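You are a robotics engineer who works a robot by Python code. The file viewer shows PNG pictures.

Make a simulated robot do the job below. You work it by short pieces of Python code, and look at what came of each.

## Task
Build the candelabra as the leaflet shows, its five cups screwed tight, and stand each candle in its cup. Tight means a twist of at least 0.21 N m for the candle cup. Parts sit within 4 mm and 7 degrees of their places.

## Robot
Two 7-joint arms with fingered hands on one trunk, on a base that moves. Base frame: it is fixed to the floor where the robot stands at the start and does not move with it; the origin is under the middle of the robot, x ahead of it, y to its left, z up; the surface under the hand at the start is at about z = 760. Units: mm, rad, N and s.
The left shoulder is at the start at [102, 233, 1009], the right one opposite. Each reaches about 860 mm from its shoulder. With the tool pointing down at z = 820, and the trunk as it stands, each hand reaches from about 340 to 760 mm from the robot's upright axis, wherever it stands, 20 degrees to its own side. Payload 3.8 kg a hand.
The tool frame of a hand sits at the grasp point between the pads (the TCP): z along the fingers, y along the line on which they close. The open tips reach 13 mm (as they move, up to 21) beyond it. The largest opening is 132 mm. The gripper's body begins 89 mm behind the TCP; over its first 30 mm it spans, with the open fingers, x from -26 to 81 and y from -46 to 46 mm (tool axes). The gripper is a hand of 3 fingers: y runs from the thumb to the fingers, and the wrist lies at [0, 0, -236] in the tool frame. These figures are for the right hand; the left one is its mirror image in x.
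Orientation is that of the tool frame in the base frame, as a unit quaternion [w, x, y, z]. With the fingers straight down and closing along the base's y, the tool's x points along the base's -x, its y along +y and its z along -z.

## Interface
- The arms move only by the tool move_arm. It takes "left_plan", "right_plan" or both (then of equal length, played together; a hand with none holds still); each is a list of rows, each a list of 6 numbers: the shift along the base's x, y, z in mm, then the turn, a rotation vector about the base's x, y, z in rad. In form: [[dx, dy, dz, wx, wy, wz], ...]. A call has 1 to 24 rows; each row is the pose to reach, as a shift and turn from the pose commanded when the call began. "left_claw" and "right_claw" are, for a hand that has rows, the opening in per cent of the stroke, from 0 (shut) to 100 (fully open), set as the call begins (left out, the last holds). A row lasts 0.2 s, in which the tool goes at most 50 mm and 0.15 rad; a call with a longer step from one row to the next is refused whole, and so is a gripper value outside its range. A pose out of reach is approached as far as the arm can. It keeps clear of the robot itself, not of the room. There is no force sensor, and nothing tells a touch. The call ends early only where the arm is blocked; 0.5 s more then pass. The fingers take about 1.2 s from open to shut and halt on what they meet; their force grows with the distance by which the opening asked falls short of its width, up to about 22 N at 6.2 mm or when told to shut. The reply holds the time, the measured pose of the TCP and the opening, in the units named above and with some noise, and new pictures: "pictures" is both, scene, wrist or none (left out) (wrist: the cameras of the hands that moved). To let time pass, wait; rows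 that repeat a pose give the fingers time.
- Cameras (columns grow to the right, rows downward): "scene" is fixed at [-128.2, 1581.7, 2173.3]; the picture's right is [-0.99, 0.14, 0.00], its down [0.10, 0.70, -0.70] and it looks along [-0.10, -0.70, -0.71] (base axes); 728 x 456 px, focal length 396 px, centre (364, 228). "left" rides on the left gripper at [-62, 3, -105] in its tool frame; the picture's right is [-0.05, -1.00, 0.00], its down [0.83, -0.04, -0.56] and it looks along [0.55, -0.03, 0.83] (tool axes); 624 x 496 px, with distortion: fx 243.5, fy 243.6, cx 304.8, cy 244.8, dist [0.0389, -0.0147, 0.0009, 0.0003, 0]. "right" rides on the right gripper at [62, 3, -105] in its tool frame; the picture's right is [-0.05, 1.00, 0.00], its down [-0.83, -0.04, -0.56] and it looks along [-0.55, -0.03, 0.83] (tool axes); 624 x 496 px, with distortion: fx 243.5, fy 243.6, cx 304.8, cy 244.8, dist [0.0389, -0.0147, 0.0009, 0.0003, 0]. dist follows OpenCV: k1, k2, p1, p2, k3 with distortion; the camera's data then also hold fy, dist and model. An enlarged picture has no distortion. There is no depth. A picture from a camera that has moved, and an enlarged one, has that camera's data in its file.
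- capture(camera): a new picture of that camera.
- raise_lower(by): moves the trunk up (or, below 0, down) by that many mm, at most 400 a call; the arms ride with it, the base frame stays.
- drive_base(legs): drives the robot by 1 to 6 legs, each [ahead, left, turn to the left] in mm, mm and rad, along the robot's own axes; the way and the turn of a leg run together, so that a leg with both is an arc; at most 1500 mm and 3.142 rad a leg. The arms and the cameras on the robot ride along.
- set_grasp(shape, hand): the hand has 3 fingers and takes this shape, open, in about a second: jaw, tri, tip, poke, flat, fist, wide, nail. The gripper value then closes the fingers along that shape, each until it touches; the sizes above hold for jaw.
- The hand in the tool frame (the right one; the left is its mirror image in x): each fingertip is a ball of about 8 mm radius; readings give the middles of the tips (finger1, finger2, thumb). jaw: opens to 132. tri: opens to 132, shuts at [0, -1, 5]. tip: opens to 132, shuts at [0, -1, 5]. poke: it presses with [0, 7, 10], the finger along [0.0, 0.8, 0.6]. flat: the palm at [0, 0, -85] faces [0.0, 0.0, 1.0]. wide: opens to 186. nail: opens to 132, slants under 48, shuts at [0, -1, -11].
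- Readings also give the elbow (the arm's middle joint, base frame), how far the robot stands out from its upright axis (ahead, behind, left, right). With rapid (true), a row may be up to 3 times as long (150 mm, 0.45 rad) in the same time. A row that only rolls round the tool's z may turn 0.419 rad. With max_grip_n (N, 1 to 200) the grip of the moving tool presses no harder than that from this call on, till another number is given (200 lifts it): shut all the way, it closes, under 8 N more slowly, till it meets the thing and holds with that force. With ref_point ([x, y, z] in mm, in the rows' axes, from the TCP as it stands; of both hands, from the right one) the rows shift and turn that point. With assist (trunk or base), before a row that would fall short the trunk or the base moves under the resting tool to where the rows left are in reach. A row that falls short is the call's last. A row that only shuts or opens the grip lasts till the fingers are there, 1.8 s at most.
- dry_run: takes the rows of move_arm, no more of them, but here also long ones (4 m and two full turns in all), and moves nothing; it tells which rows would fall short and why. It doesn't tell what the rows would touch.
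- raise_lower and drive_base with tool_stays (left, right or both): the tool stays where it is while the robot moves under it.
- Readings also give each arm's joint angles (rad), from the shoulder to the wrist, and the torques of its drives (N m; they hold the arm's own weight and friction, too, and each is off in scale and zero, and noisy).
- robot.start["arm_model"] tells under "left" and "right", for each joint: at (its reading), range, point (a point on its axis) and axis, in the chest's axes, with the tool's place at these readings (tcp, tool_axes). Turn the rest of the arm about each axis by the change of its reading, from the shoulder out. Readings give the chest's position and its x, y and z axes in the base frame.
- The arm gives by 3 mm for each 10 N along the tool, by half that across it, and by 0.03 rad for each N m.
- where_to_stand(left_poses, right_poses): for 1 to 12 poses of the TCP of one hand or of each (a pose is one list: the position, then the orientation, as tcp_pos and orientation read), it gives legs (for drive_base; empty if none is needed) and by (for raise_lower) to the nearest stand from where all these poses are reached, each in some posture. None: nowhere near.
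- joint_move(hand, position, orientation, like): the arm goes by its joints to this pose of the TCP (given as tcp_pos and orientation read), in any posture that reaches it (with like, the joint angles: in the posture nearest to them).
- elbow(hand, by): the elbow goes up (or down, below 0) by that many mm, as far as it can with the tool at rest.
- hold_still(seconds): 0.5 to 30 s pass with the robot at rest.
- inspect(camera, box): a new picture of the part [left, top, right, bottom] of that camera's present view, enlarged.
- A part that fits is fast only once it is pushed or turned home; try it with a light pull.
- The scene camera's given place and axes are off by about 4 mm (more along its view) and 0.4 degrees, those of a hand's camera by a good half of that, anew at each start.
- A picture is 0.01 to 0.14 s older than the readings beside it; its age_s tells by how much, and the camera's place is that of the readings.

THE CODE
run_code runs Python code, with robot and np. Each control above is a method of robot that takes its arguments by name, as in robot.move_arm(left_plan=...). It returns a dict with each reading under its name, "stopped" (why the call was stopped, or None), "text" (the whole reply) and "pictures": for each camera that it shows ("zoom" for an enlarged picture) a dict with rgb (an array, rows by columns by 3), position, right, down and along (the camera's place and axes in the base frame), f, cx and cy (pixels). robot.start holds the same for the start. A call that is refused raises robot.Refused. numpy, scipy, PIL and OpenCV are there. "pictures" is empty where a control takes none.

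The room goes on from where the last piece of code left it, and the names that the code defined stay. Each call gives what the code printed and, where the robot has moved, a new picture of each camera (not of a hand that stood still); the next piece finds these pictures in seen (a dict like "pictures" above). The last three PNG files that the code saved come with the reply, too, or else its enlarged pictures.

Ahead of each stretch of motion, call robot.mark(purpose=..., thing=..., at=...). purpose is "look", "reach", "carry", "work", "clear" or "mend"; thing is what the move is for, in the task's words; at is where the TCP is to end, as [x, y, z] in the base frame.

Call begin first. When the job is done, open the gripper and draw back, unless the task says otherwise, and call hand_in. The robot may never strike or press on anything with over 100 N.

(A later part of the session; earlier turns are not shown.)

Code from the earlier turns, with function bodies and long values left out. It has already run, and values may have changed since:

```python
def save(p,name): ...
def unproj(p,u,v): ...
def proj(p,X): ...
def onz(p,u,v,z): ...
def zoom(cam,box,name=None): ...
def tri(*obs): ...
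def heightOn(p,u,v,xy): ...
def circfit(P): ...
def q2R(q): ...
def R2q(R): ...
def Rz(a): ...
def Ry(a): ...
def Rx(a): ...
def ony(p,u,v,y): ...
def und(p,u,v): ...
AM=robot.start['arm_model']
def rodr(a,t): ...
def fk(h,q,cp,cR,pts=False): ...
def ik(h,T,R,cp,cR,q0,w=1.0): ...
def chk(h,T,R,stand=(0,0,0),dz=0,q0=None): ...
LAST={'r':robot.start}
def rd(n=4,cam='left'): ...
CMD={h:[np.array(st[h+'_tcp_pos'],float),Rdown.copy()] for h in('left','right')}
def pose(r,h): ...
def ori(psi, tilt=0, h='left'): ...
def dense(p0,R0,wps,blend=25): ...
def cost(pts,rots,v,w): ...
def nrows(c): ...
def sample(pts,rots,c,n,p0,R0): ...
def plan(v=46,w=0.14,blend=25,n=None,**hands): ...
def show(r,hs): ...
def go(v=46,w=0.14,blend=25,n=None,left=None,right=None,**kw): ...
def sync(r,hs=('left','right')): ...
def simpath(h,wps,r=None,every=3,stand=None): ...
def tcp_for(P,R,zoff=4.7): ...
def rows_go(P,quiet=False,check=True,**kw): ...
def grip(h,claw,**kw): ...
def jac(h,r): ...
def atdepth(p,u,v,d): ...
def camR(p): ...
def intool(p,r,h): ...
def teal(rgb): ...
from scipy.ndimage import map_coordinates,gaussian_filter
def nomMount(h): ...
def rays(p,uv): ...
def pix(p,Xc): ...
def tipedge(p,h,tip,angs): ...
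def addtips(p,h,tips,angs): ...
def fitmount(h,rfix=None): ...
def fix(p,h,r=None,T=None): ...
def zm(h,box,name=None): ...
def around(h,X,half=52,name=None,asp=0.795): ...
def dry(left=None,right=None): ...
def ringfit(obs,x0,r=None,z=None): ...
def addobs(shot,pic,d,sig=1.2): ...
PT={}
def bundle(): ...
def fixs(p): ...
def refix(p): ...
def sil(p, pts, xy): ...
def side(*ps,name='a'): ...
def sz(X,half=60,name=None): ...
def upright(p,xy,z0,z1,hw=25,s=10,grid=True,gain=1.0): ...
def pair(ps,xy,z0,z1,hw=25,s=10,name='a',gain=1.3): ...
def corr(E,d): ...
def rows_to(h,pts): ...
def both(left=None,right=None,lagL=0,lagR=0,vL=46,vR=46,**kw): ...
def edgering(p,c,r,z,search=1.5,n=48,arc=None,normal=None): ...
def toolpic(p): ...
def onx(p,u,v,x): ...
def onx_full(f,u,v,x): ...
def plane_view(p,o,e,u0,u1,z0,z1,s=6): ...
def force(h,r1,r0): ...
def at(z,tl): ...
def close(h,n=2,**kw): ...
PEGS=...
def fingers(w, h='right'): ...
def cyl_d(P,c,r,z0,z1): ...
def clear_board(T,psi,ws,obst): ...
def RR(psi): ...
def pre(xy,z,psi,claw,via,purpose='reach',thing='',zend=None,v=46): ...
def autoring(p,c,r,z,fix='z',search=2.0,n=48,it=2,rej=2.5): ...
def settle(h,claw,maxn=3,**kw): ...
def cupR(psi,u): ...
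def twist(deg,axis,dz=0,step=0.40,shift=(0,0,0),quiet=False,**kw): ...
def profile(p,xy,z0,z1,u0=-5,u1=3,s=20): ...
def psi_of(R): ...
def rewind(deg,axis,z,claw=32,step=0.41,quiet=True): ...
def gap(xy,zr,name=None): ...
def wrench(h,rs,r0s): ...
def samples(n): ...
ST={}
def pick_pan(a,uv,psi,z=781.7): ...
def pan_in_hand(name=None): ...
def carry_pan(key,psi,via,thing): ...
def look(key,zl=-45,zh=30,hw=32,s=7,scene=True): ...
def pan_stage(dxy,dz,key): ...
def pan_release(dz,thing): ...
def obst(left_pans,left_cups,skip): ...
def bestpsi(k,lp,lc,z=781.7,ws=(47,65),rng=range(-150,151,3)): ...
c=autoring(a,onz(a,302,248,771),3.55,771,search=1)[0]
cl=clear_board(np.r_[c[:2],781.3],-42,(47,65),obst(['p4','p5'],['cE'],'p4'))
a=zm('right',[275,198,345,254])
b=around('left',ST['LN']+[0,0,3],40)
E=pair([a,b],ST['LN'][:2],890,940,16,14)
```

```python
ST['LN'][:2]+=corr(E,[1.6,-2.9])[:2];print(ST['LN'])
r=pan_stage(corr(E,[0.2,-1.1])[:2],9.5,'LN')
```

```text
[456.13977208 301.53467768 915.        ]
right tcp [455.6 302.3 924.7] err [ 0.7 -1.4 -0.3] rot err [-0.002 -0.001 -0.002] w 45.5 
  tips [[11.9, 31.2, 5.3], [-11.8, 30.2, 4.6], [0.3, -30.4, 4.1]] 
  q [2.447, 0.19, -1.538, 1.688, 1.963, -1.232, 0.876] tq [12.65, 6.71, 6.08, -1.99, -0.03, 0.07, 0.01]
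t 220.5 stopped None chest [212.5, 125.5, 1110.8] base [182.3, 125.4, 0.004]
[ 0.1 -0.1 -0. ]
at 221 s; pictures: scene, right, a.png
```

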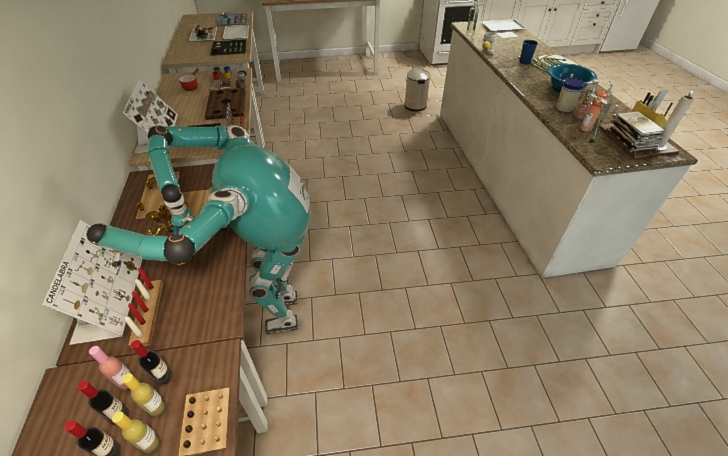

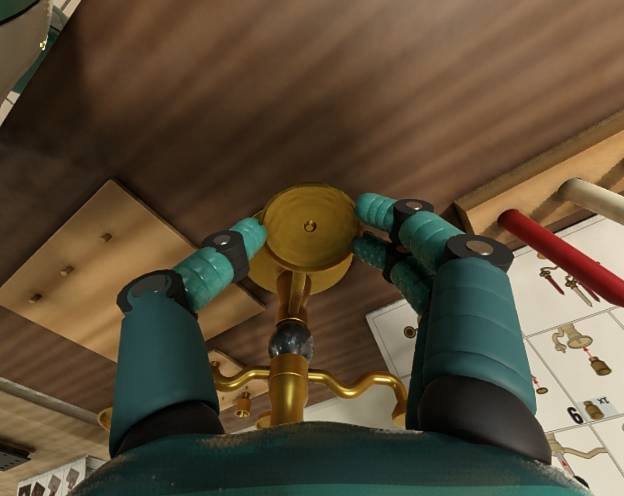

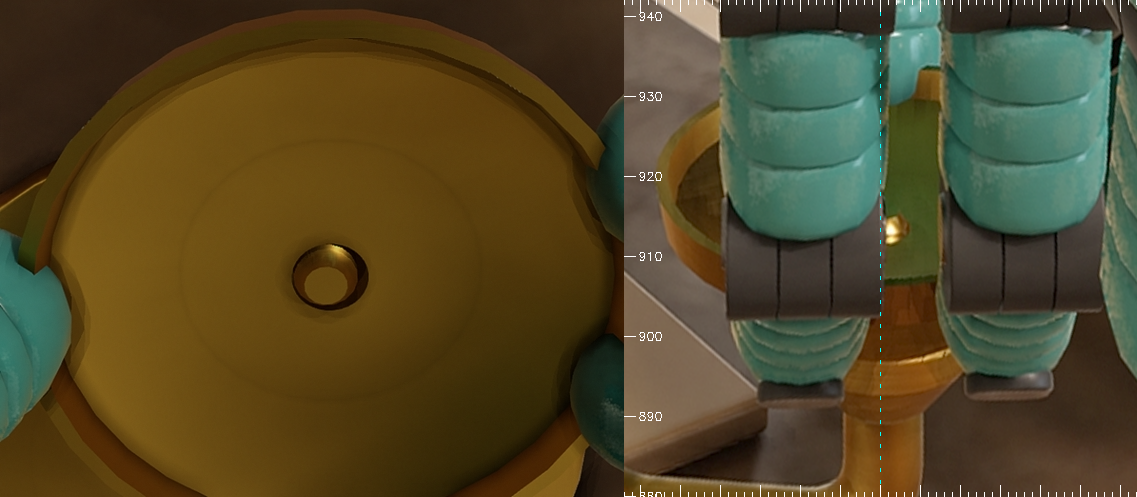

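```python
r=pan_release(8.3,'pan 4')
b=around('left',ST['LN'],52);a=zm('right',[225,110,395,290])
pair([a,b],ST['LN'][:2],880,950,34,7)
PT['p5'][:2]=[802.8,-313.6]
print([(ps,round(clear_board(np.r_[PT['p5'][:2],781.3],ps,(47,65),obst(['p5'],['cE','cD'],'p5')),1)) for ps in range(-100,101,10)])
```

```text
[ 0.3  0.  -3. ]
right tcp [454.7 304.3 915.7] err [-0.2  0.6 -1. ] rot err [-0.002 -0.001 -0.002] w 65.0 
  tips [[12.1, 39.9, 5.3], [-11.7, 40.4, 4.9], [0.0, -42.1, 3.7]] 
  q [2.473, 0.188, -1.562, 1.691, 1.977, -1.206, 0.874] tq [12.5, 7.11, 5.4, -1.59, 0.08, -0.04, 0.0]
t 222.9 stopped None chest [214.7, 125.2, 1105.0] base [182.3, 125.4, 0.004]
centres at px [238, 715] right dirs [[-0.53, -0.85], [-0.84, 0.55]]
[(-100, np.float64(22.4)), (-90, np.float64(27.2)), (-80, np.float64(22.0)), (-70, np.float64(16.0)), (-60, np.float64(10.0)), (-50, np.float64(2.9)), (-40, np.float64(-4.8)), (-30, np.float64(-12.8)), (-20, np.float64(-19.0)), (-10, np.float64(-18.0)), (0, np.float64(-15.4)), (10, np.float64(-19.4)), (20, np.float64(-15.5)), (30, np.float64(-7.2)), (40, np.float64(-1.1)), (50, np.float64(4.5)), (60, np.float64(10.4)), (70, np.float64(16.4)), (80, np.float64(22.2)), (90, np.float64(26.0)), (100, np.float64(21.2))]
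at 223 s; pictures: scene, right, a.png
```

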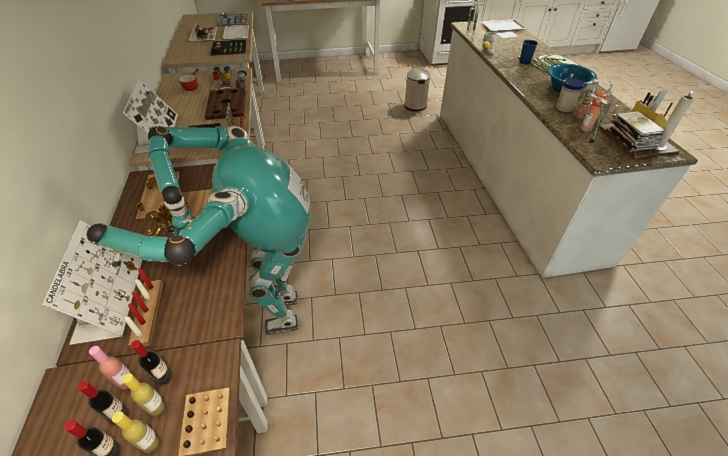

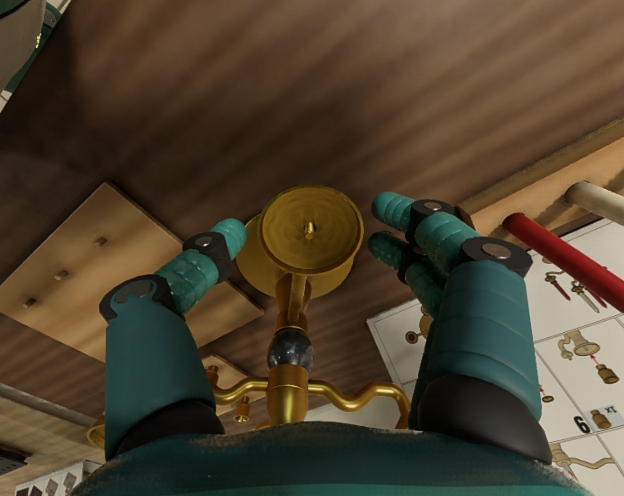

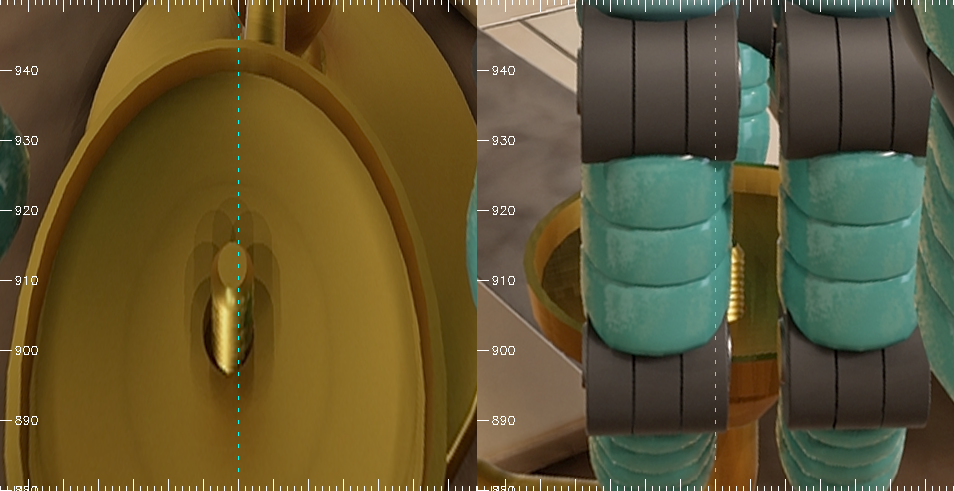

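```python
ST['LN'][:2]+=corr([[-0.53,-0.85],[-0.84,0.55]],[-0.9,1.0])[:2]
p0=CMD['right'][0]
r=pre(PT['p5'],820,65,50,[(p0+[0,0,45],None),([440,235,1002],RR(-24)),([462,100,1005],RR(-5))],thing='pan 5',zend=781.3)
a=zm('right',[225,130,395,265],'a')
print(proj(a,np.r_[PT['p5'][:2],771]))
```

```text
right tcp [ 802.9 -314.4  820.1] err [ 0.1 -0.8  0.1] rot err [ 0.007  0.007 -0.001] w 65.3 
  tips [[12.7, 41.2, 5.4], [-11.7, 40.4, 4.9], [0.0, -42.1, 3.7]] 
  q [1.716, 1.168, -1.491, 0.908, 1.799, -1.361, -2.604] tq [16.17, 7.48, 4.5, -0.68, -0.04, 0.12, 0.07]
t 227.5 stopped None chest [214.7, 125.2, 1105.1] base [182.3, 125.4, 0.004]
[304.41921896 252.64293911]
at 227 s; pictures: scene, right, a.png
```

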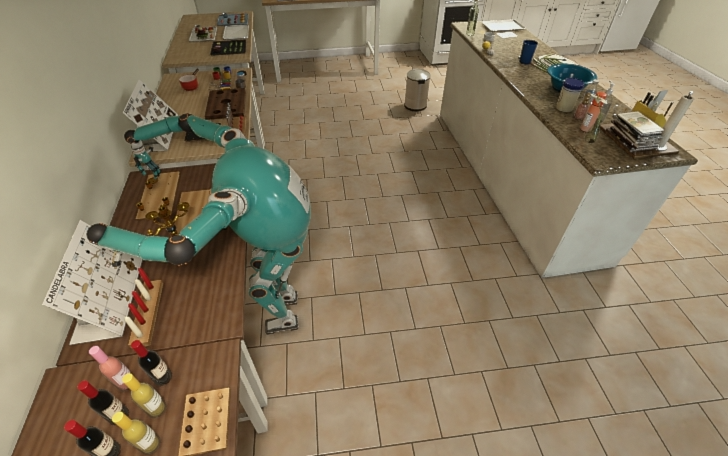

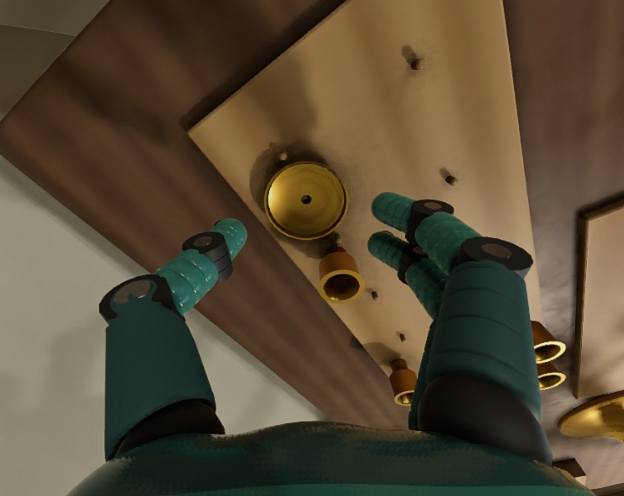

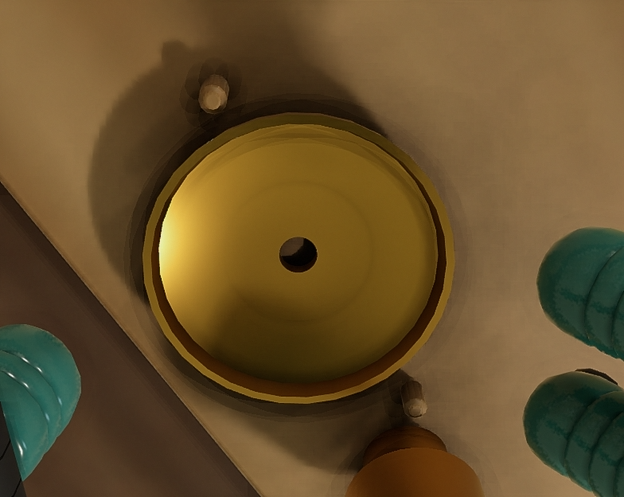

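```python
b=around('right',PT['cE'],40,'b')
ce=autoring(b,PT['cE'][:2],12.4,805,search=2.0);print(ce)
c=autoring(a,onz(a,298,255,771),3.55,771,search=1)[0];PT['p5'][:2]=c[:2];print(c, onz(a,213,96,777.5),onz(a,415,406,777.5))
cl=clear_board(np.r_[c[:2],781.3],65,(47,65),obst(['p5'],['cE'],'p5'));print(cl)
if cl>5:
    r=pick_pan(a,(298,255),65,z=781.3)
```

```text
(array([ 806.6 , -257.68,  805.  ,   12.53]), 48)
[ 804.07 -313.89  771.      3.57] [ 802.133291   -347.44144624  777.5       ] [ 797.26457347 -276.37842556  777.5       ]
12.662842805741889
hole [ 804.07 -313.89  771.      3.57]
right tcp [ 803.  -313.2  783.8] err [-0.8 -0.5  2.8] rot err [0.004 0.    0.002] w 48.5 
  tips [[12.4, 30.8, 5.0], [-11.5, 30.9, 4.7], [-0.3, -34.9, 5.8]] 
  q [1.649, 1.126, -1.477, 0.874, 1.785, -1.297, -2.615] tq [14.61, 7.2, 3.23, -1.29, 0.06, -0.07, 0.01]
t 229.6 stopped None chest [214.5, 125.3, 1105.1] base [182.3, 125.4, 0.004]
at 230 s; pictures: scene, right, b.png
```

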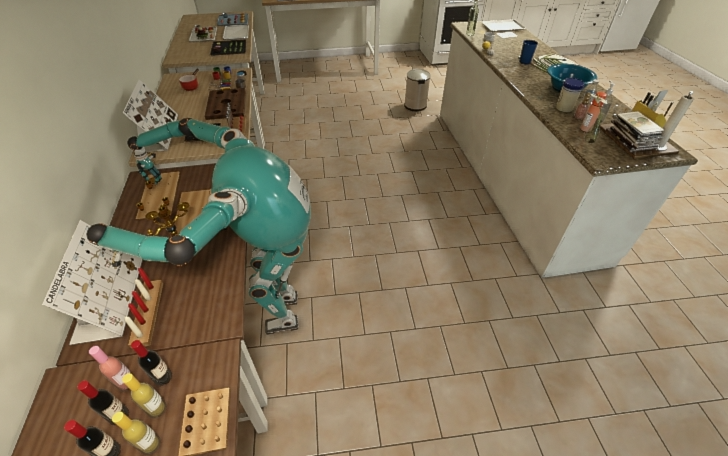

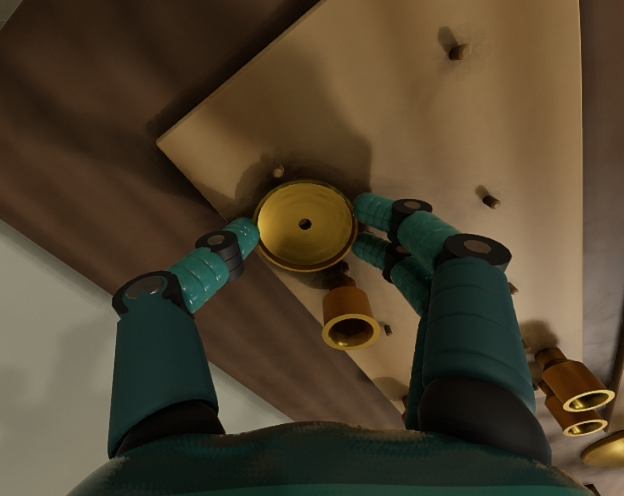

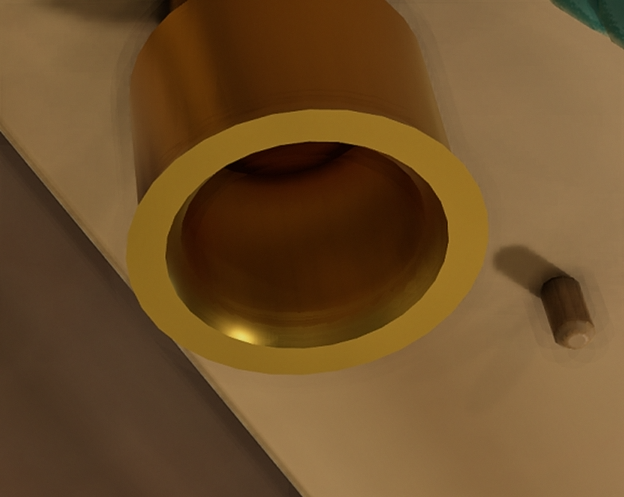

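```python
a=zm('right',[205,160,375,295],'a'); print(pan_in_hand('b'))
print(LAST['r']['right_fingertips'],LAST['r']['right_width'])
```

```text
(array([ 0.66, -2.26, 10.5 ,  3.57]), {'position': array([ 773.92791265, -373.44395186,  891.47038756]), 'right': array([-0.88402105,  0.46743849,  0.00283641]), 'down': array([0.38876176, 0.73183099, 0.55972108]), 'along': array([ 0.25955941,  0.4959079 , -0.82867621]), 'f': 1460.7, 'cx': 298.7, 'cy': 387.6, 'age_s': 0.024, 'rgb': array([[[ 68,  48,  23],
        [ 71,  50,  24],
        [ 69,  48,  23],
        ...,
        [ 65,  46,  22],
        [ 65,  45,  22],
        [ 62,  42,  20]],

       [[ 68,  48,  23],
        [ 70,  49,  24],
        [ 68,  47,  23],
        ...,
        [ 66,  46,  23],
        [ 64,  44,  22],
        [ 62,  42,  21]],

       [[ 69,  48,  24],
        [ 71,  50,  25],
        [ 70,  48,  24],
        ...,
        [ 69,  48,  25],
        [ 67,  46,  24],
        [ 64,  45,  23]],

       ...,

       [[ 65,  46,  30],
        [ 65,  46,  29],
        [ 63,  44,  28],
        ...,
        [103,  79,  50],
        [101,  77,  49],
        [ 99,  75,  48]],

       [[ 66,  48,  31],
        [ 66,  47,  30],
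        [ 65,  46,  30],
        ...,
        [104,  80,  51],
        [103,  79,  50],
        [102,  78,  49]],

       [[ 66,  47,  30],
        [ 67,  48,  31],
        [ 65,  46,  29],
        ...,
        [107,  83,  53],
        [106,  81,  52],
        [106,  81,  53]]], shape=(497, 624, 3), dtype=uint8), 'T': array([ 802.849503  , -313.02932656,  783.13153818]), 'Rt': array([[-0.42242064, -0.90639974, -0.00055404],
       [-0.90639064,  0.42241348,  0.00478185],
       [-0.00410023,  0.00252213, -0.99998841]]), 'raw': {'position': array([ 773.6, -368.2,  887.2]), 'right': array([-0.8828,  0.4697,  0.0028]), 'down': array([0.3909, 0.7315, 0.5587]), 'along': array([ 0.2604,  0.4944, -0.8293]), 'f': 1460.7, 'cx': 298.7, 'cy': 387.6, 'age_s': 0.024, 'rgb': array([[[ 68,  48,  23],
        [ 71,  50,  24],
        [ 69,  48,  23],
        ...,
        [ 65,  46,  22],
        [ 65,  45,  22],
        [ 62,  42,  20]],

       [[ 68,  48,  23],
        [ 70,  49,  24],
        [ 68,  47,  23],
        ...,
        [ 66,  46,  23],
        [ 64,  44,  22],
        [ 62,  42,  21]],

       [[ 69,  48,  24],
        [ 71,  50,  25],
        [ 70,  48,  24],
        ...,
        [ 69,  48,  25],
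        [ 67,  46,  24],
        [ 64,  45,  23]],

       ...,

       [[ 65,  46,  30],
        [ 65,  46,  29],
        [ 63,  44,  28],
        ...,
        [103,  79,  50],
        [101,  77,  49],
        [ 99,  75,  48]],

       [[ 66,  48,  31],
        [ 66,  47,  30],
        [ 65,  46,  30],
        ...,
        [104,  80,  51],
        [103,  79,  50],
        [102,  78,  49]],

       [[ 66,  47,  30],
        [ 67,  48,  31],
        [ 65,  46,  29],
        ...,
        [107,  83,  53],
        [106,  81,  52],
        [106,  81,  53]]], shape=(497, 624, 3), dtype=uint8)}, 'h': 'right'})
[[12.4, 30.8, 5.0], [-11.5, 30.9, 4.7], [-0.3, -34.9, 5.8]] 48.5
at 230 s; pictures: a.png, b.png
```

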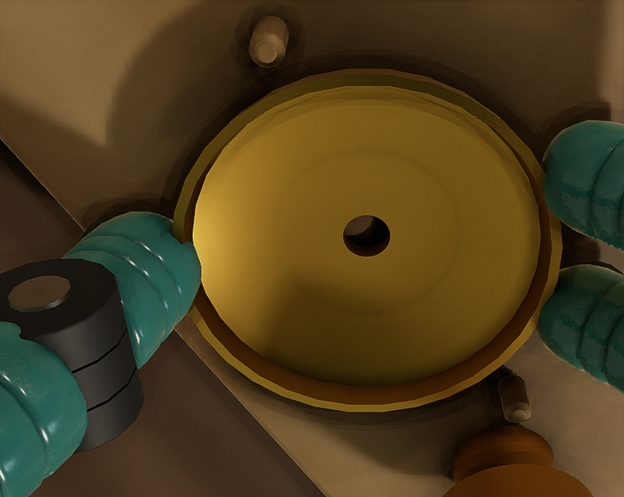

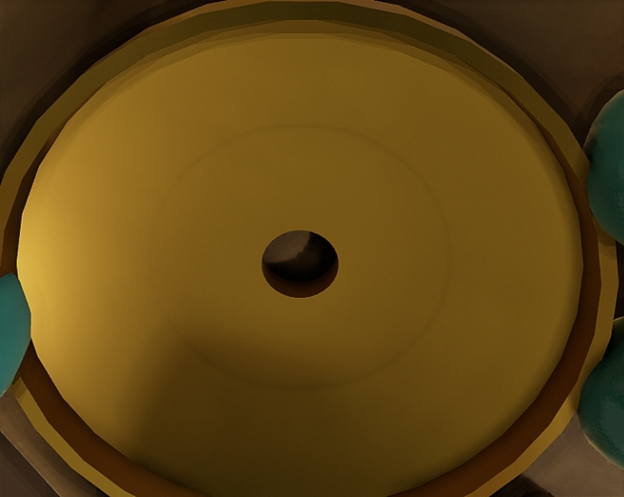

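```python
S=ST['SF'];robot.mark(purpose='carry',thing='pan 5',at=[float(S[0]),float(S[1]),float(S[2]+1)])
r=go(right=[(CMD['right'][0]+[0,0,50],None)],v=22,quiet=True);print('w',r['right_width'],r['right_fingertips'])
c,h=pan_in_hand('b');print('hole in hand',c)
a=zm('right',[225,160,395,295],'a');tp=toolpic(a)
print(autoring(tp,c[:2],28,2.0,search=1.5),autoring(tp,c[:2],28,2.0,fix='r',search=1.5))
```

```text
w 46.6 [[12.5, 29.9, 4.8], [-11.5, 30.9, 4.7], [-0.3, -33.1, 3.8]]
hole in hand [ 0.84 -1.64 10.5   3.58]
(array([ 1.12, -1.65,  2.  , 27.84]), 41) (array([ 0.74, -1.66,  2.64, 28.  ]), 41)
at 231 s; pictures: scene, right, b.png, a.png
```

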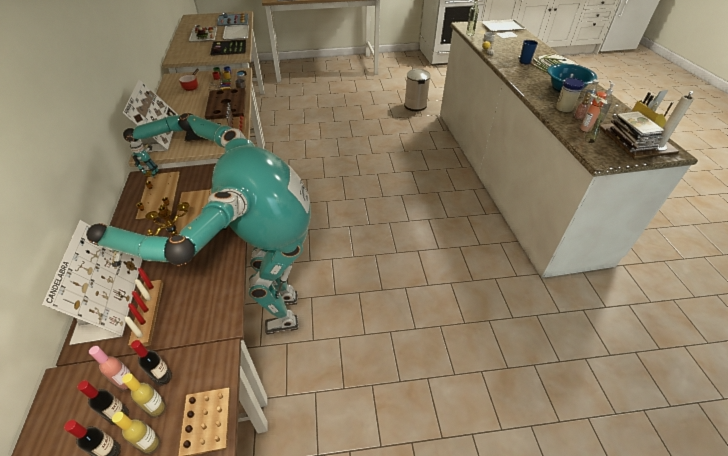

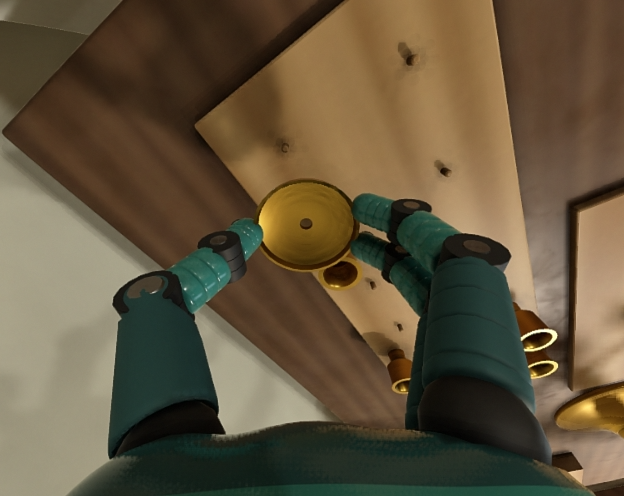

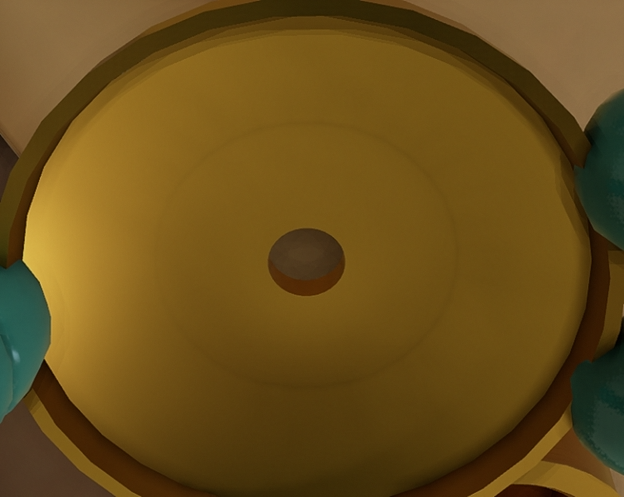

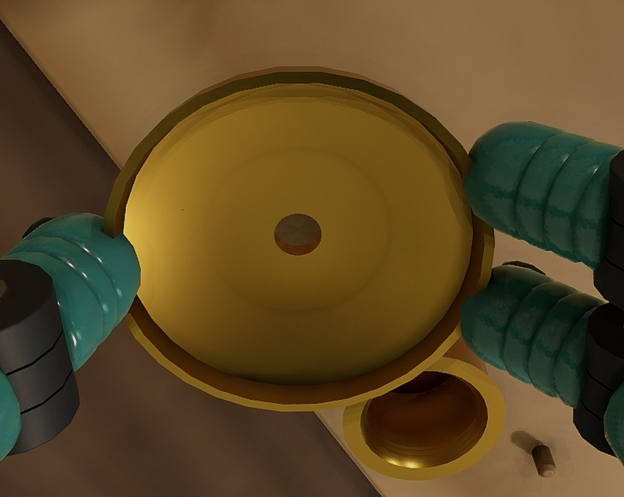

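```python
R=RR(45);Gp=np.r_[S[:2],0]-R@np.r_[c[:2],0];Gp[2]=S[2]+13.5+6
r=go(right=[([770,-170,935],RR(60)),([690,140,1010],RR(50)),([655,262,1014],R),(Gp+[4,-2,22],R),(Gp,R)],v=44)
E,a,b=look('SF',scene=False)
```

```text
right tcp [613.7 292.1 984.2] err [ 1.   0.6 -0.3] rot err [0.004 0.002 0.005] w 46.9 
  tips [[12.5, 29.9, 4.8], [-12.0, 30.6, 5.6], [-0.3, -33.1, 3.8]] 
  q [2.313, 0.258, -1.412, 1.222, 1.909, -1.541, -0.911] tq [16.63, 6.8, 5.48, -1.71, 0.09, -0.02, -0.06]
t 234.8 stopped None chest [213.5, 125.9, 1110.7] base [182.3, 125.4, 0.004]
centres at px [224, 673] right dirs [[0.69, -0.73], [-1.0, 0.02]]
at 235 s; pictures: scene, right, a.png
```

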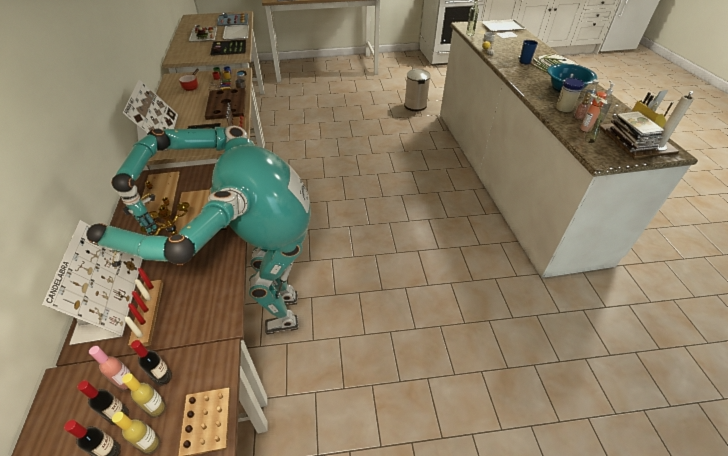

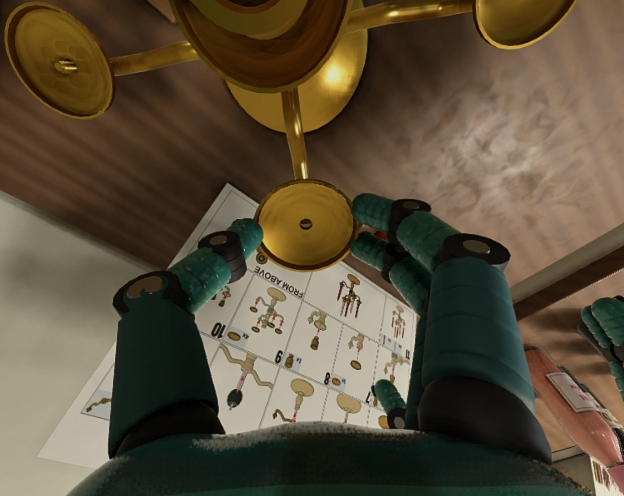

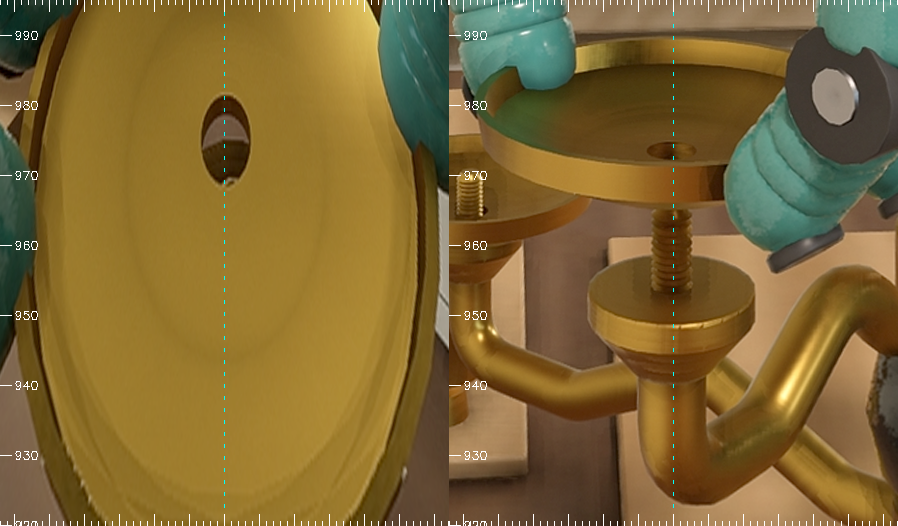

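```python
a=zm('right',[270,196,340,252]);b=around('left',ST['SF']+[0,0,3],40)
E=pair([a,b],ST['SF'][:2],940,990,16,14)
```

```text
centres at px [224, 673] right dirs [[0.69, -0.73], [-1.0, 0.02]]
at 235 s; pictures: a.png
```

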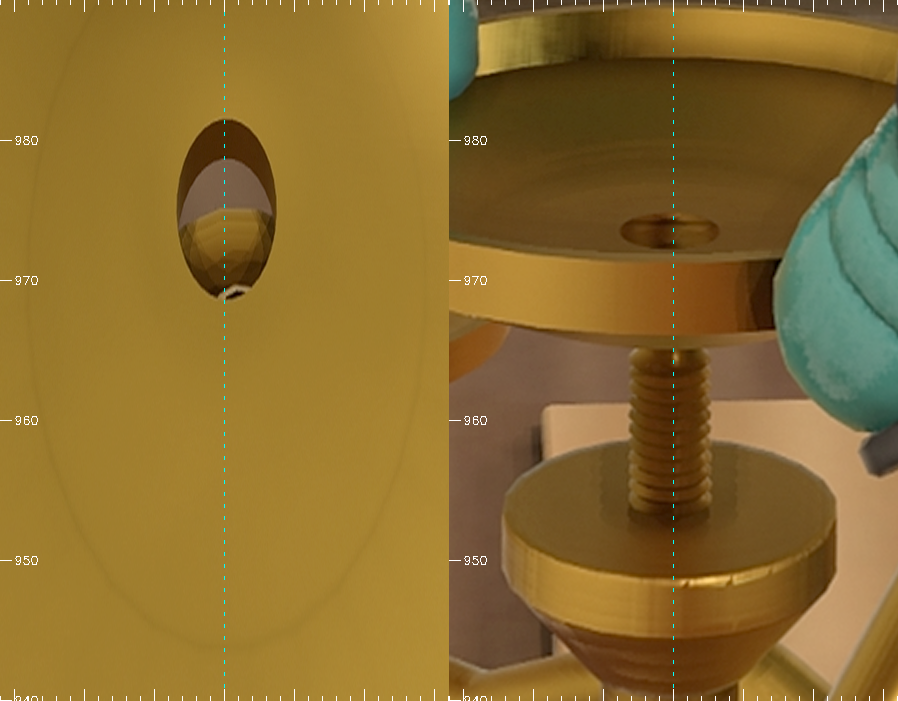

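```python
ST['SF'][:2]+=corr(E,[1.1,-0.25])[:2];print(ST['SF'])
r=pan_stage([-0.1,-1.35],9.5,'SF')
```

```text
[613.52098535 288.39419872 965.        ]
right tcp [613.  289.7 975.4] err [ 0.4 -0.4  0.4] rot err [ 0.006  0.002 -0.004] w 46.9 
  tips [[12.5, 29.9, 4.8], [-12.0, 30.6, 5.6], [-0.3, -33.1, 3.8]] 
  q [2.297, 0.26, -1.419, 1.239, 1.897, -1.525, -0.894] tq [16.2, 6.47, 5.32, -1.73, 0.03, 0.09, -0.03]
t 235.9 stopped None chest [213.4, 125.9, 1110.7] base [182.3, 125.4, 0.004]
[ 0.3  0.5 -1.1]
at 236 s; pictures: scene, right, a.png
```

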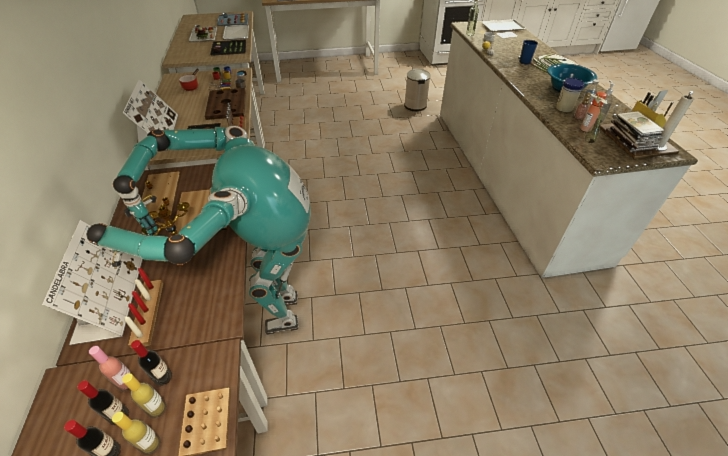

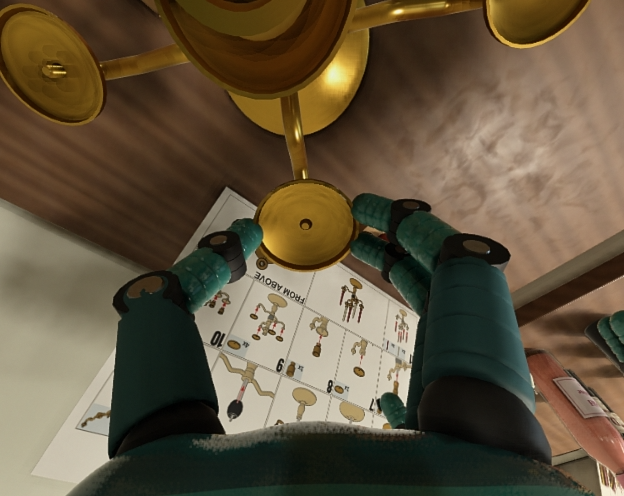

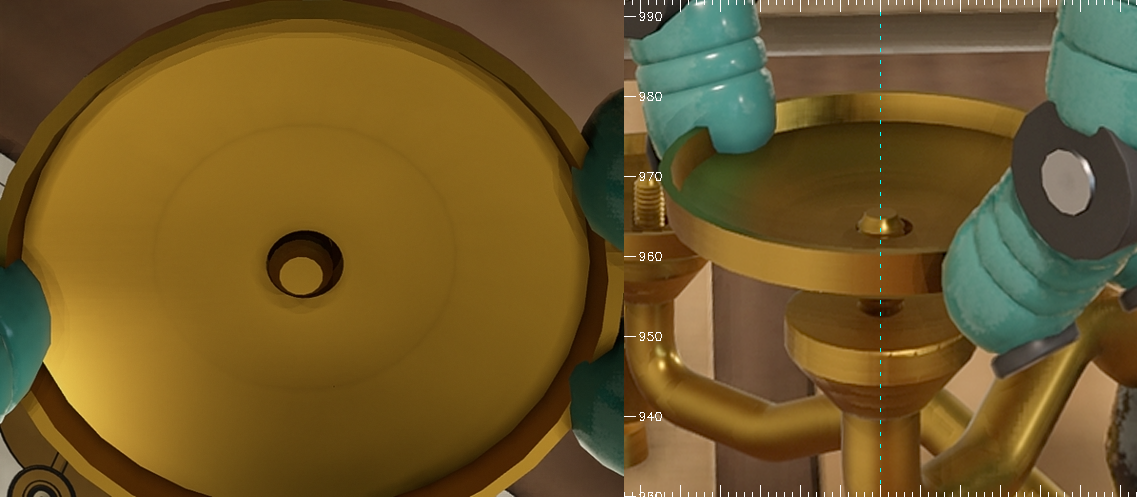

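```python
r=pan_release(7.9,'pan 5')
b=around('left',ST['SF'],52);a=zm('right',[225,110,395,290])
pair([a,b],ST['SF'][:2],930,1000,34,7)
PT['cE'][:2]=[806.6,-257.7]
for k in ['cA','cB','cD','cE']:
    print(k,[(ps,round(float(clear_board(np.r_[PT[k][:2],797],ps,(27,44),obst([],['cA','cB','cD','cE'],k))),1)) for ps in range(0,151,15)])
print(AM['right']['range'])
```

```text
[ 0.3  0.2 -2.7]
right tcp [612.3 289.6 967.3] err [-0.3 -0.5  0.2] rot err [ 0.005  0.004 -0.004] w 65.1 
  tips [[12.0, 40.6, 5.6], [-12.8, 39.6, 4.7], [-0.3, -42.0, 4.3]] 
  q [2.283, 0.258, -1.424, 1.248, 1.885, -1.513, -0.89] tq [16.42, 6.29, 5.09, -2.12, 0.11, 0.0, -0.04]
t 238.0 stopped None chest [213.4, 125.9, 1110.7] base [182.3, 125.4, 0.004]
centres at px [238, 715] right dirs [[0.68, -0.73], [-1.0, 0.02]]
cA [(0, -6.8), (15, -4.9), (30, 2.6), (45, 5.7), (60, 5.8), (75, 7.4), (90, 10.4), (105, 14.0), (120, 11.0), (135, 2.6), (150, -5.6)]
cB [(0, -4.9), (15, -8.3), (30, -7.0), (45, 0.5), (60, 9.3), (75, 16.5), (90, 22.6), (105, 27.6), (120, 21.8), (135, 14.5), (150, 4.7)]
cD [(0, 9.1), (15, 6.3), (30, 5.7), (45, 7.8), (60, 6.0), (75, 5.7), (90, 7.8), (105, 11.3), (120, 16.3), (135, 13.4), (150, 14.7)]
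cE [(0, 8.6), (15, 11.7), (30, 15.1), (45, 18.6), (60, 15.6), (75, 12.0), (90, 8.9), (105, 6.9), (120, 6.4), (135, 7.3), (150, 8.4)]
[[-1.15192, 2.96706], [-0.40143, 2.56563], [-2.56563, 2.56563], [0.03491, 2.51327], [-2.86234, 2.86234], [-2.00713, 2.00713], [-3.00197, 3.00197]]
at 238 s; pictures: scene, right, a.png
```

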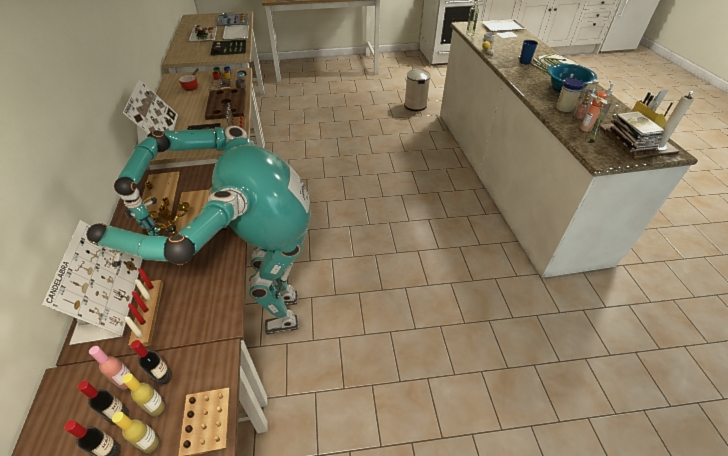

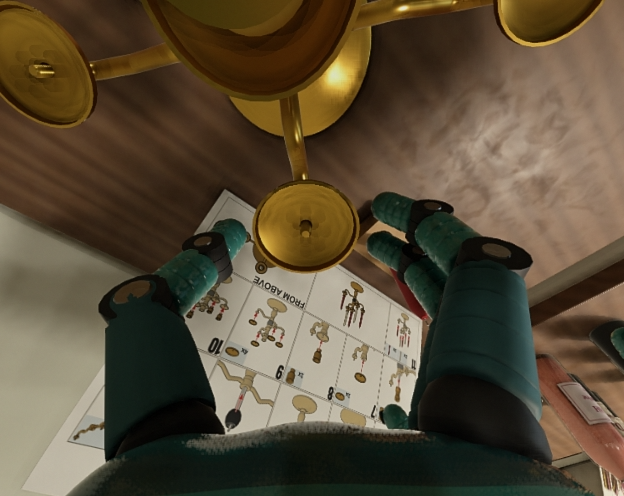

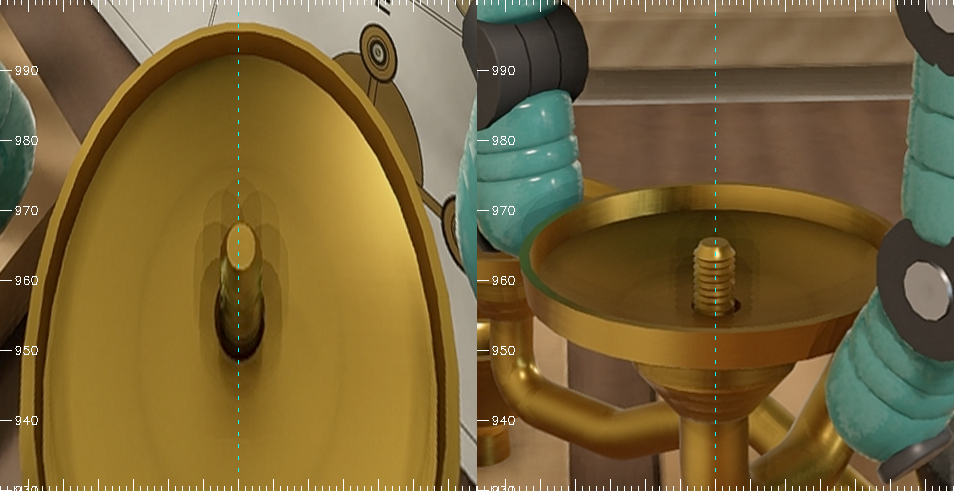

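```python
ST['SF'][:2]+=corr([[0.68,-0.73],[-1,0.02]],[0.4,-0.1])[:2]
r0=LAST['r'];cp=np.array(r0['chest position']);cR=np.array(r0['chest axes']).T;q=np.array(r0['right_joint angles'])
for k,T,ps in (('LF',ST['LF']+[0,0,22],45),('SN',ST['SN']+[0,0,22],45),('cA',np.r_[PT['cA'][:2],797],105),('cD',np.r_[PT['cD'][:2],797],105)):
    print(k,ps,ik('right',T,RR(ps),cp,cR,q))
p0=CMD['right'][0]
robot.mark(purpose='clear',thing='pan 5',at=(p0+[0,0,30]).tolist())
r=go(right=[(p0+[0,0,30],None)],v=30,quiet=True)
r=pre(PT['cA'],835,105,33,[(p0+[8,-3,42],None),([662,255,1012],RR(55)),([690,120,1000],RR(75))],thing='first outer cup',zend=797)
a=zm('right',[235,150,385,269],'a')
print(autoring(a,PT['cA'][:2],12.4,805,search=2.5),autoring(a,PT['cA'][:2],12.4,805,fix='r',search=2.5))
```

```text
LF 45 (array([ 2.16914861,  0.69603504, -1.51050487,  1.63240239,  1.83811876, -1.42856601, -0.98498757]), np.float64(0.0002555489481800067), np.float64(1.3580920219601374e-06))
SN 45 (array([ 2.30808149,  0.7100685 , -1.37000334,  2.08481145,  1.9519727 , -1.4278293 , -0.50289268]), np.float64(0.00047022042136577325), np.float64(2.6705480517769224e-06))
cA 105 (array([ 1.85210529,  1.08179341, -1.64460596,  1.78591542,  1.5985096 , -1.19704044, -2.30692334]), np.float64(0.0004885858594716008), np.float64(4.948639237128444e-06))
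cD 105 (array([ 1.80668076,  0.87187162, -1.55061922,  1.14643382,  1.70568152, -1.29534649, -2.75233689]), np.float64(0.0006486179616528878), np.float64(6.144712779280729e-06))
right tcp [682.1 -54.1 834.6] err [-0.9 -1.1 -0.4] rot err [ 0.004  0.005 -0.004] w 43.8 
  tips [[11.7, 28.7, 5.3], [-11.9, 30.1, 5.4], [-0.3, -29.8, 4.2]] 
  q [1.81, 1.122, -1.452, 1.812, 1.609, -1.356, -2.313] tq [15.18, 4.77, 6.11, -0.31, 0.01, 0.1, 0.04]
t 241.3 stopped None chest [214.4, 124.5, 1106.6] base [182.3, 125.5, 0.004]
(array([682.49, -52.39, 805.  ,  12.53]), 48) (array([682.65, -53.07, 806.44,  12.4 ]), 48)
at 241 s; pictures: scene, right, a.png
```

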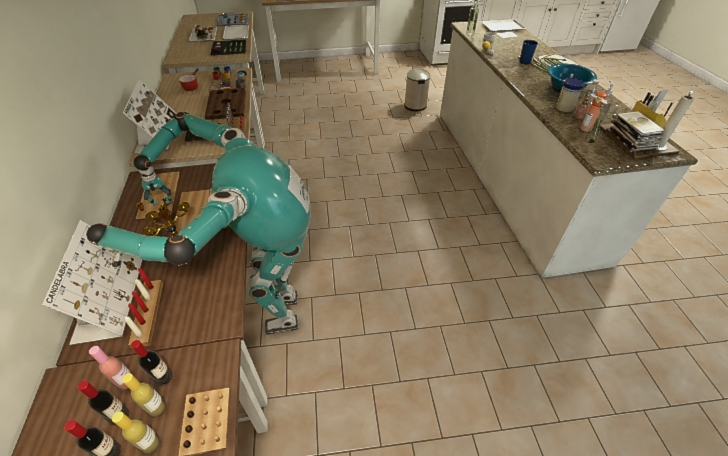

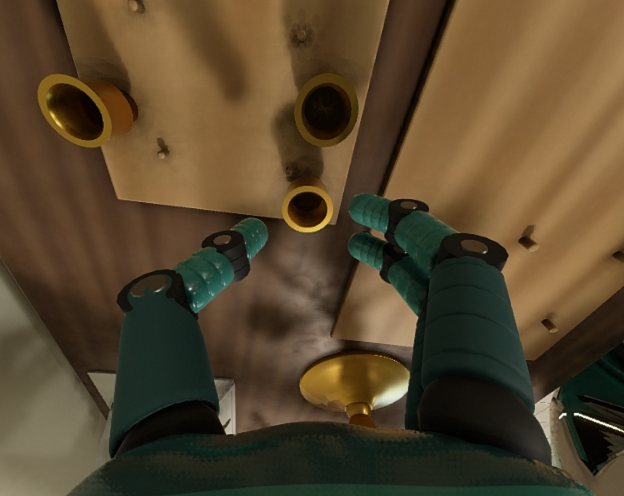

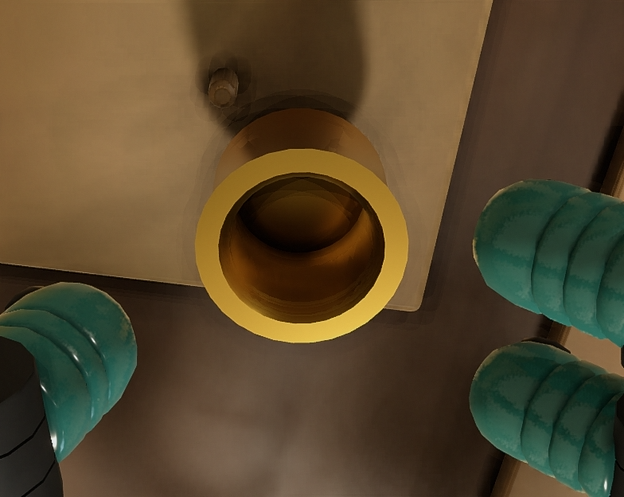

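```python
def cup_down(a,k,psi,z=797):
    c=autoring(a,PT[k][:2],12.5,805,search=2.5)[0];print('cup',c);PT[k][:2]=c[:2]
    dl=a['T']-CMD['right'][0];R=RR(psi)
    G=np.r_[c[:2],z]-dl*0.6-R@np.array([0,1.5,0])
    r=go(right=[(G,R)],v=16,quiet=True)
    return cup_in_hand()
def cup_in_hand(name='a',z=-8):
    h=zm('right',[245,185,385,296],name);tp=toolpic(h)
    ci=autoring(tp,[0,1.5],12.5,z,search=2.5,fix='r');print('rim in tool (r fixed)',ci[0],ci[1], '(z fixed)',autoring(tp,ci[0][:2],12.5,z,search=1.5)[0])
    return ci[0],h,tp
c,h,tp=cup_down(a,'cA',105);show(LAST['r'],['right'])
```

```text
cup [682.49 -52.4  805.    12.53]
rim in tool (r fixed) [-0.19  1.21 -8.85 12.5 ] 48 (z fixed) [-0.75  1.22 -8.   12.61]
right tcp [685.2 -52.8 796.4] err [ 0.7 -1.1 -0. ] rot err [ 0.004  0.005 -0.005] w 43.8 
  tips [[11.7, 28.7, 5.3], [-11.9, 30.1, 5.4], [-0.3, -29.8, 4.2]] 
  q [1.744, 1.08, -1.475, 1.778, 1.545, -1.3, -2.309] tq [14.7, 4.95, 6.32, -0.14, -0.01, 0.09, -0.02]
t 242.4 stopped None chest [214.5, 124.4, 1106.6] base [182.3, 125.4, 0.004]
at 242 s; pictures: scene, right, a.png
```

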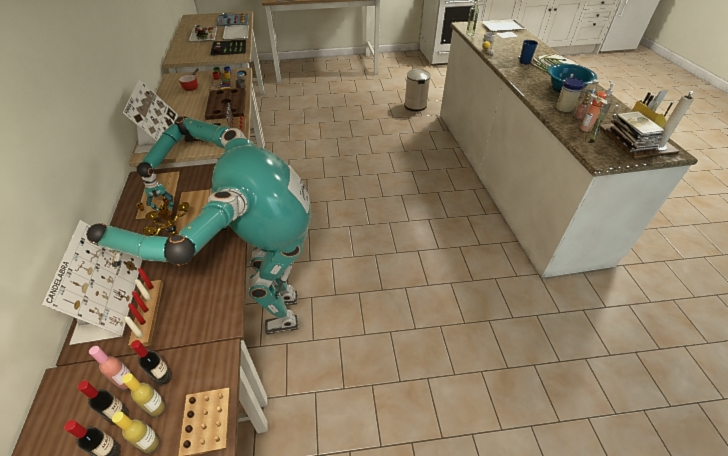

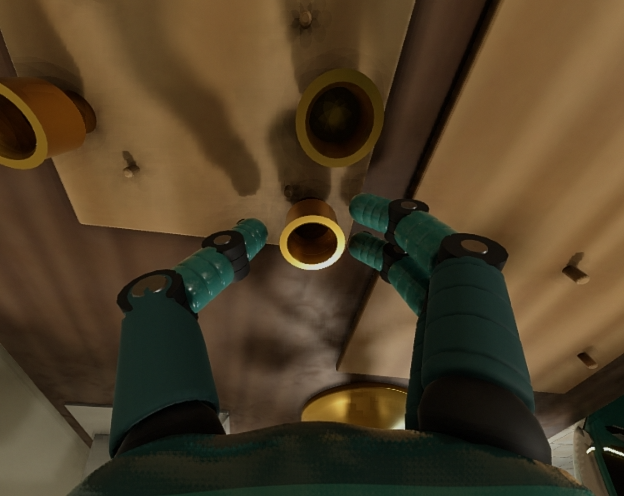

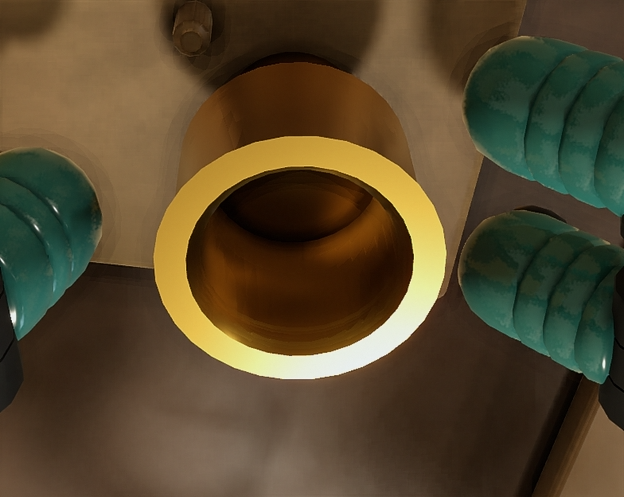

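```python
def floor_arc(tp,c,zf,r=12.5,amax=50):
    # visible arc of the socket's floor edge (far side from the camera)
    pts=[]
    for t in np.radians(np.linspace(180-amax,180+amax,21)):
        rr=np.linspace(r-2.5,r+2.5,101);uv=proj(tp,np.c_[c[0]+rr*np.cos(t),c[1]+rr*np.sin(t),np.full(101,zf)])
        g=np.stack([map_coordinates(gaussian_filter(tp['rgb'][...,k].astype(float),1),[uv[:,1],uv[:,0]],order=1) for k in range(3)],1).sum(1)
        pts.append(uv[np.argmax(np.gradient(gaussian_filter(g,1.5)))])
    return pts
ref=ringfit([(tp,[(225,201),(250,228),(275,238),(300,242),(330,236),(352,223),(368,205)])],[c[0],c[1],11,12.5],r=12.5);print(ref)
pts=floor_arc(tp,ref[0][:2],ref[0][2]);print(np.round(pts[::4]),ringfit([(tp,pts)],ref[0],r=12.5),ringfit([(tp,pts)],ref[0],r=12.5,z=c[2]+20))
REF=(c.copy(),tp)
r=close('right',n=2,max_grip_n=200)
S=ST['LF'];robot.mark(purpose='carry',thing='first outer cup',at=[float(S[0]),float(S[1]),float(S[2]+23)])
r=go(right=[(CMD['right'][0]+[0,0,50],None)],v=25,quiet=True);print(r['right_width'],r['right_fingertips'])
c,h,tp=cup_in_hand()
```

```text
(array([-15.83,   1.81,  40.36,  12.5 ]), 0.8)
[[360. 215.]
 [339. 230.]
 [314. 239.]
 [286. 251.]
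 [259. 240.]
 [237. 224.]] (array([-19.  ,   0.93,  44.33,  12.5 ]), 6.5) (array([-20.27,   2.3 ,  11.15,  12.5 ]), 26.5)
right tcp [685.3 -52.9 796.8] err [ 0.8 -1.2  0.4] rot err [ 0.004  0.005 -0.005] w 23.5 
  tips [[12.4, 17.9, 4.9], [-11.8, 16.8, 4.8], [0.5, -18.6, 2.6]] 
  q [1.744, 1.082, -1.475, 1.78, 1.545, -1.3, -2.309] tq [14.75, 5.19, 6.07, 0.05, 0.07, 0.04, -0.04]
t 244.1 stopped None chest [214.4, 124.5, 1106.6] base [182.3, 125.4, 0.004]
23.4 [[12.4, 17.9, 4.9], [-11.8, 16.8, 4.8], [0.5, -18.6, 2.6]]
rim in tool (r fixed) [-0.03  0.77 -9.39 12.5 ] 48 (z fixed) [-0.97  0.77 -8.   12.68]
at 245 s; pictures: scene, right, a.png
```

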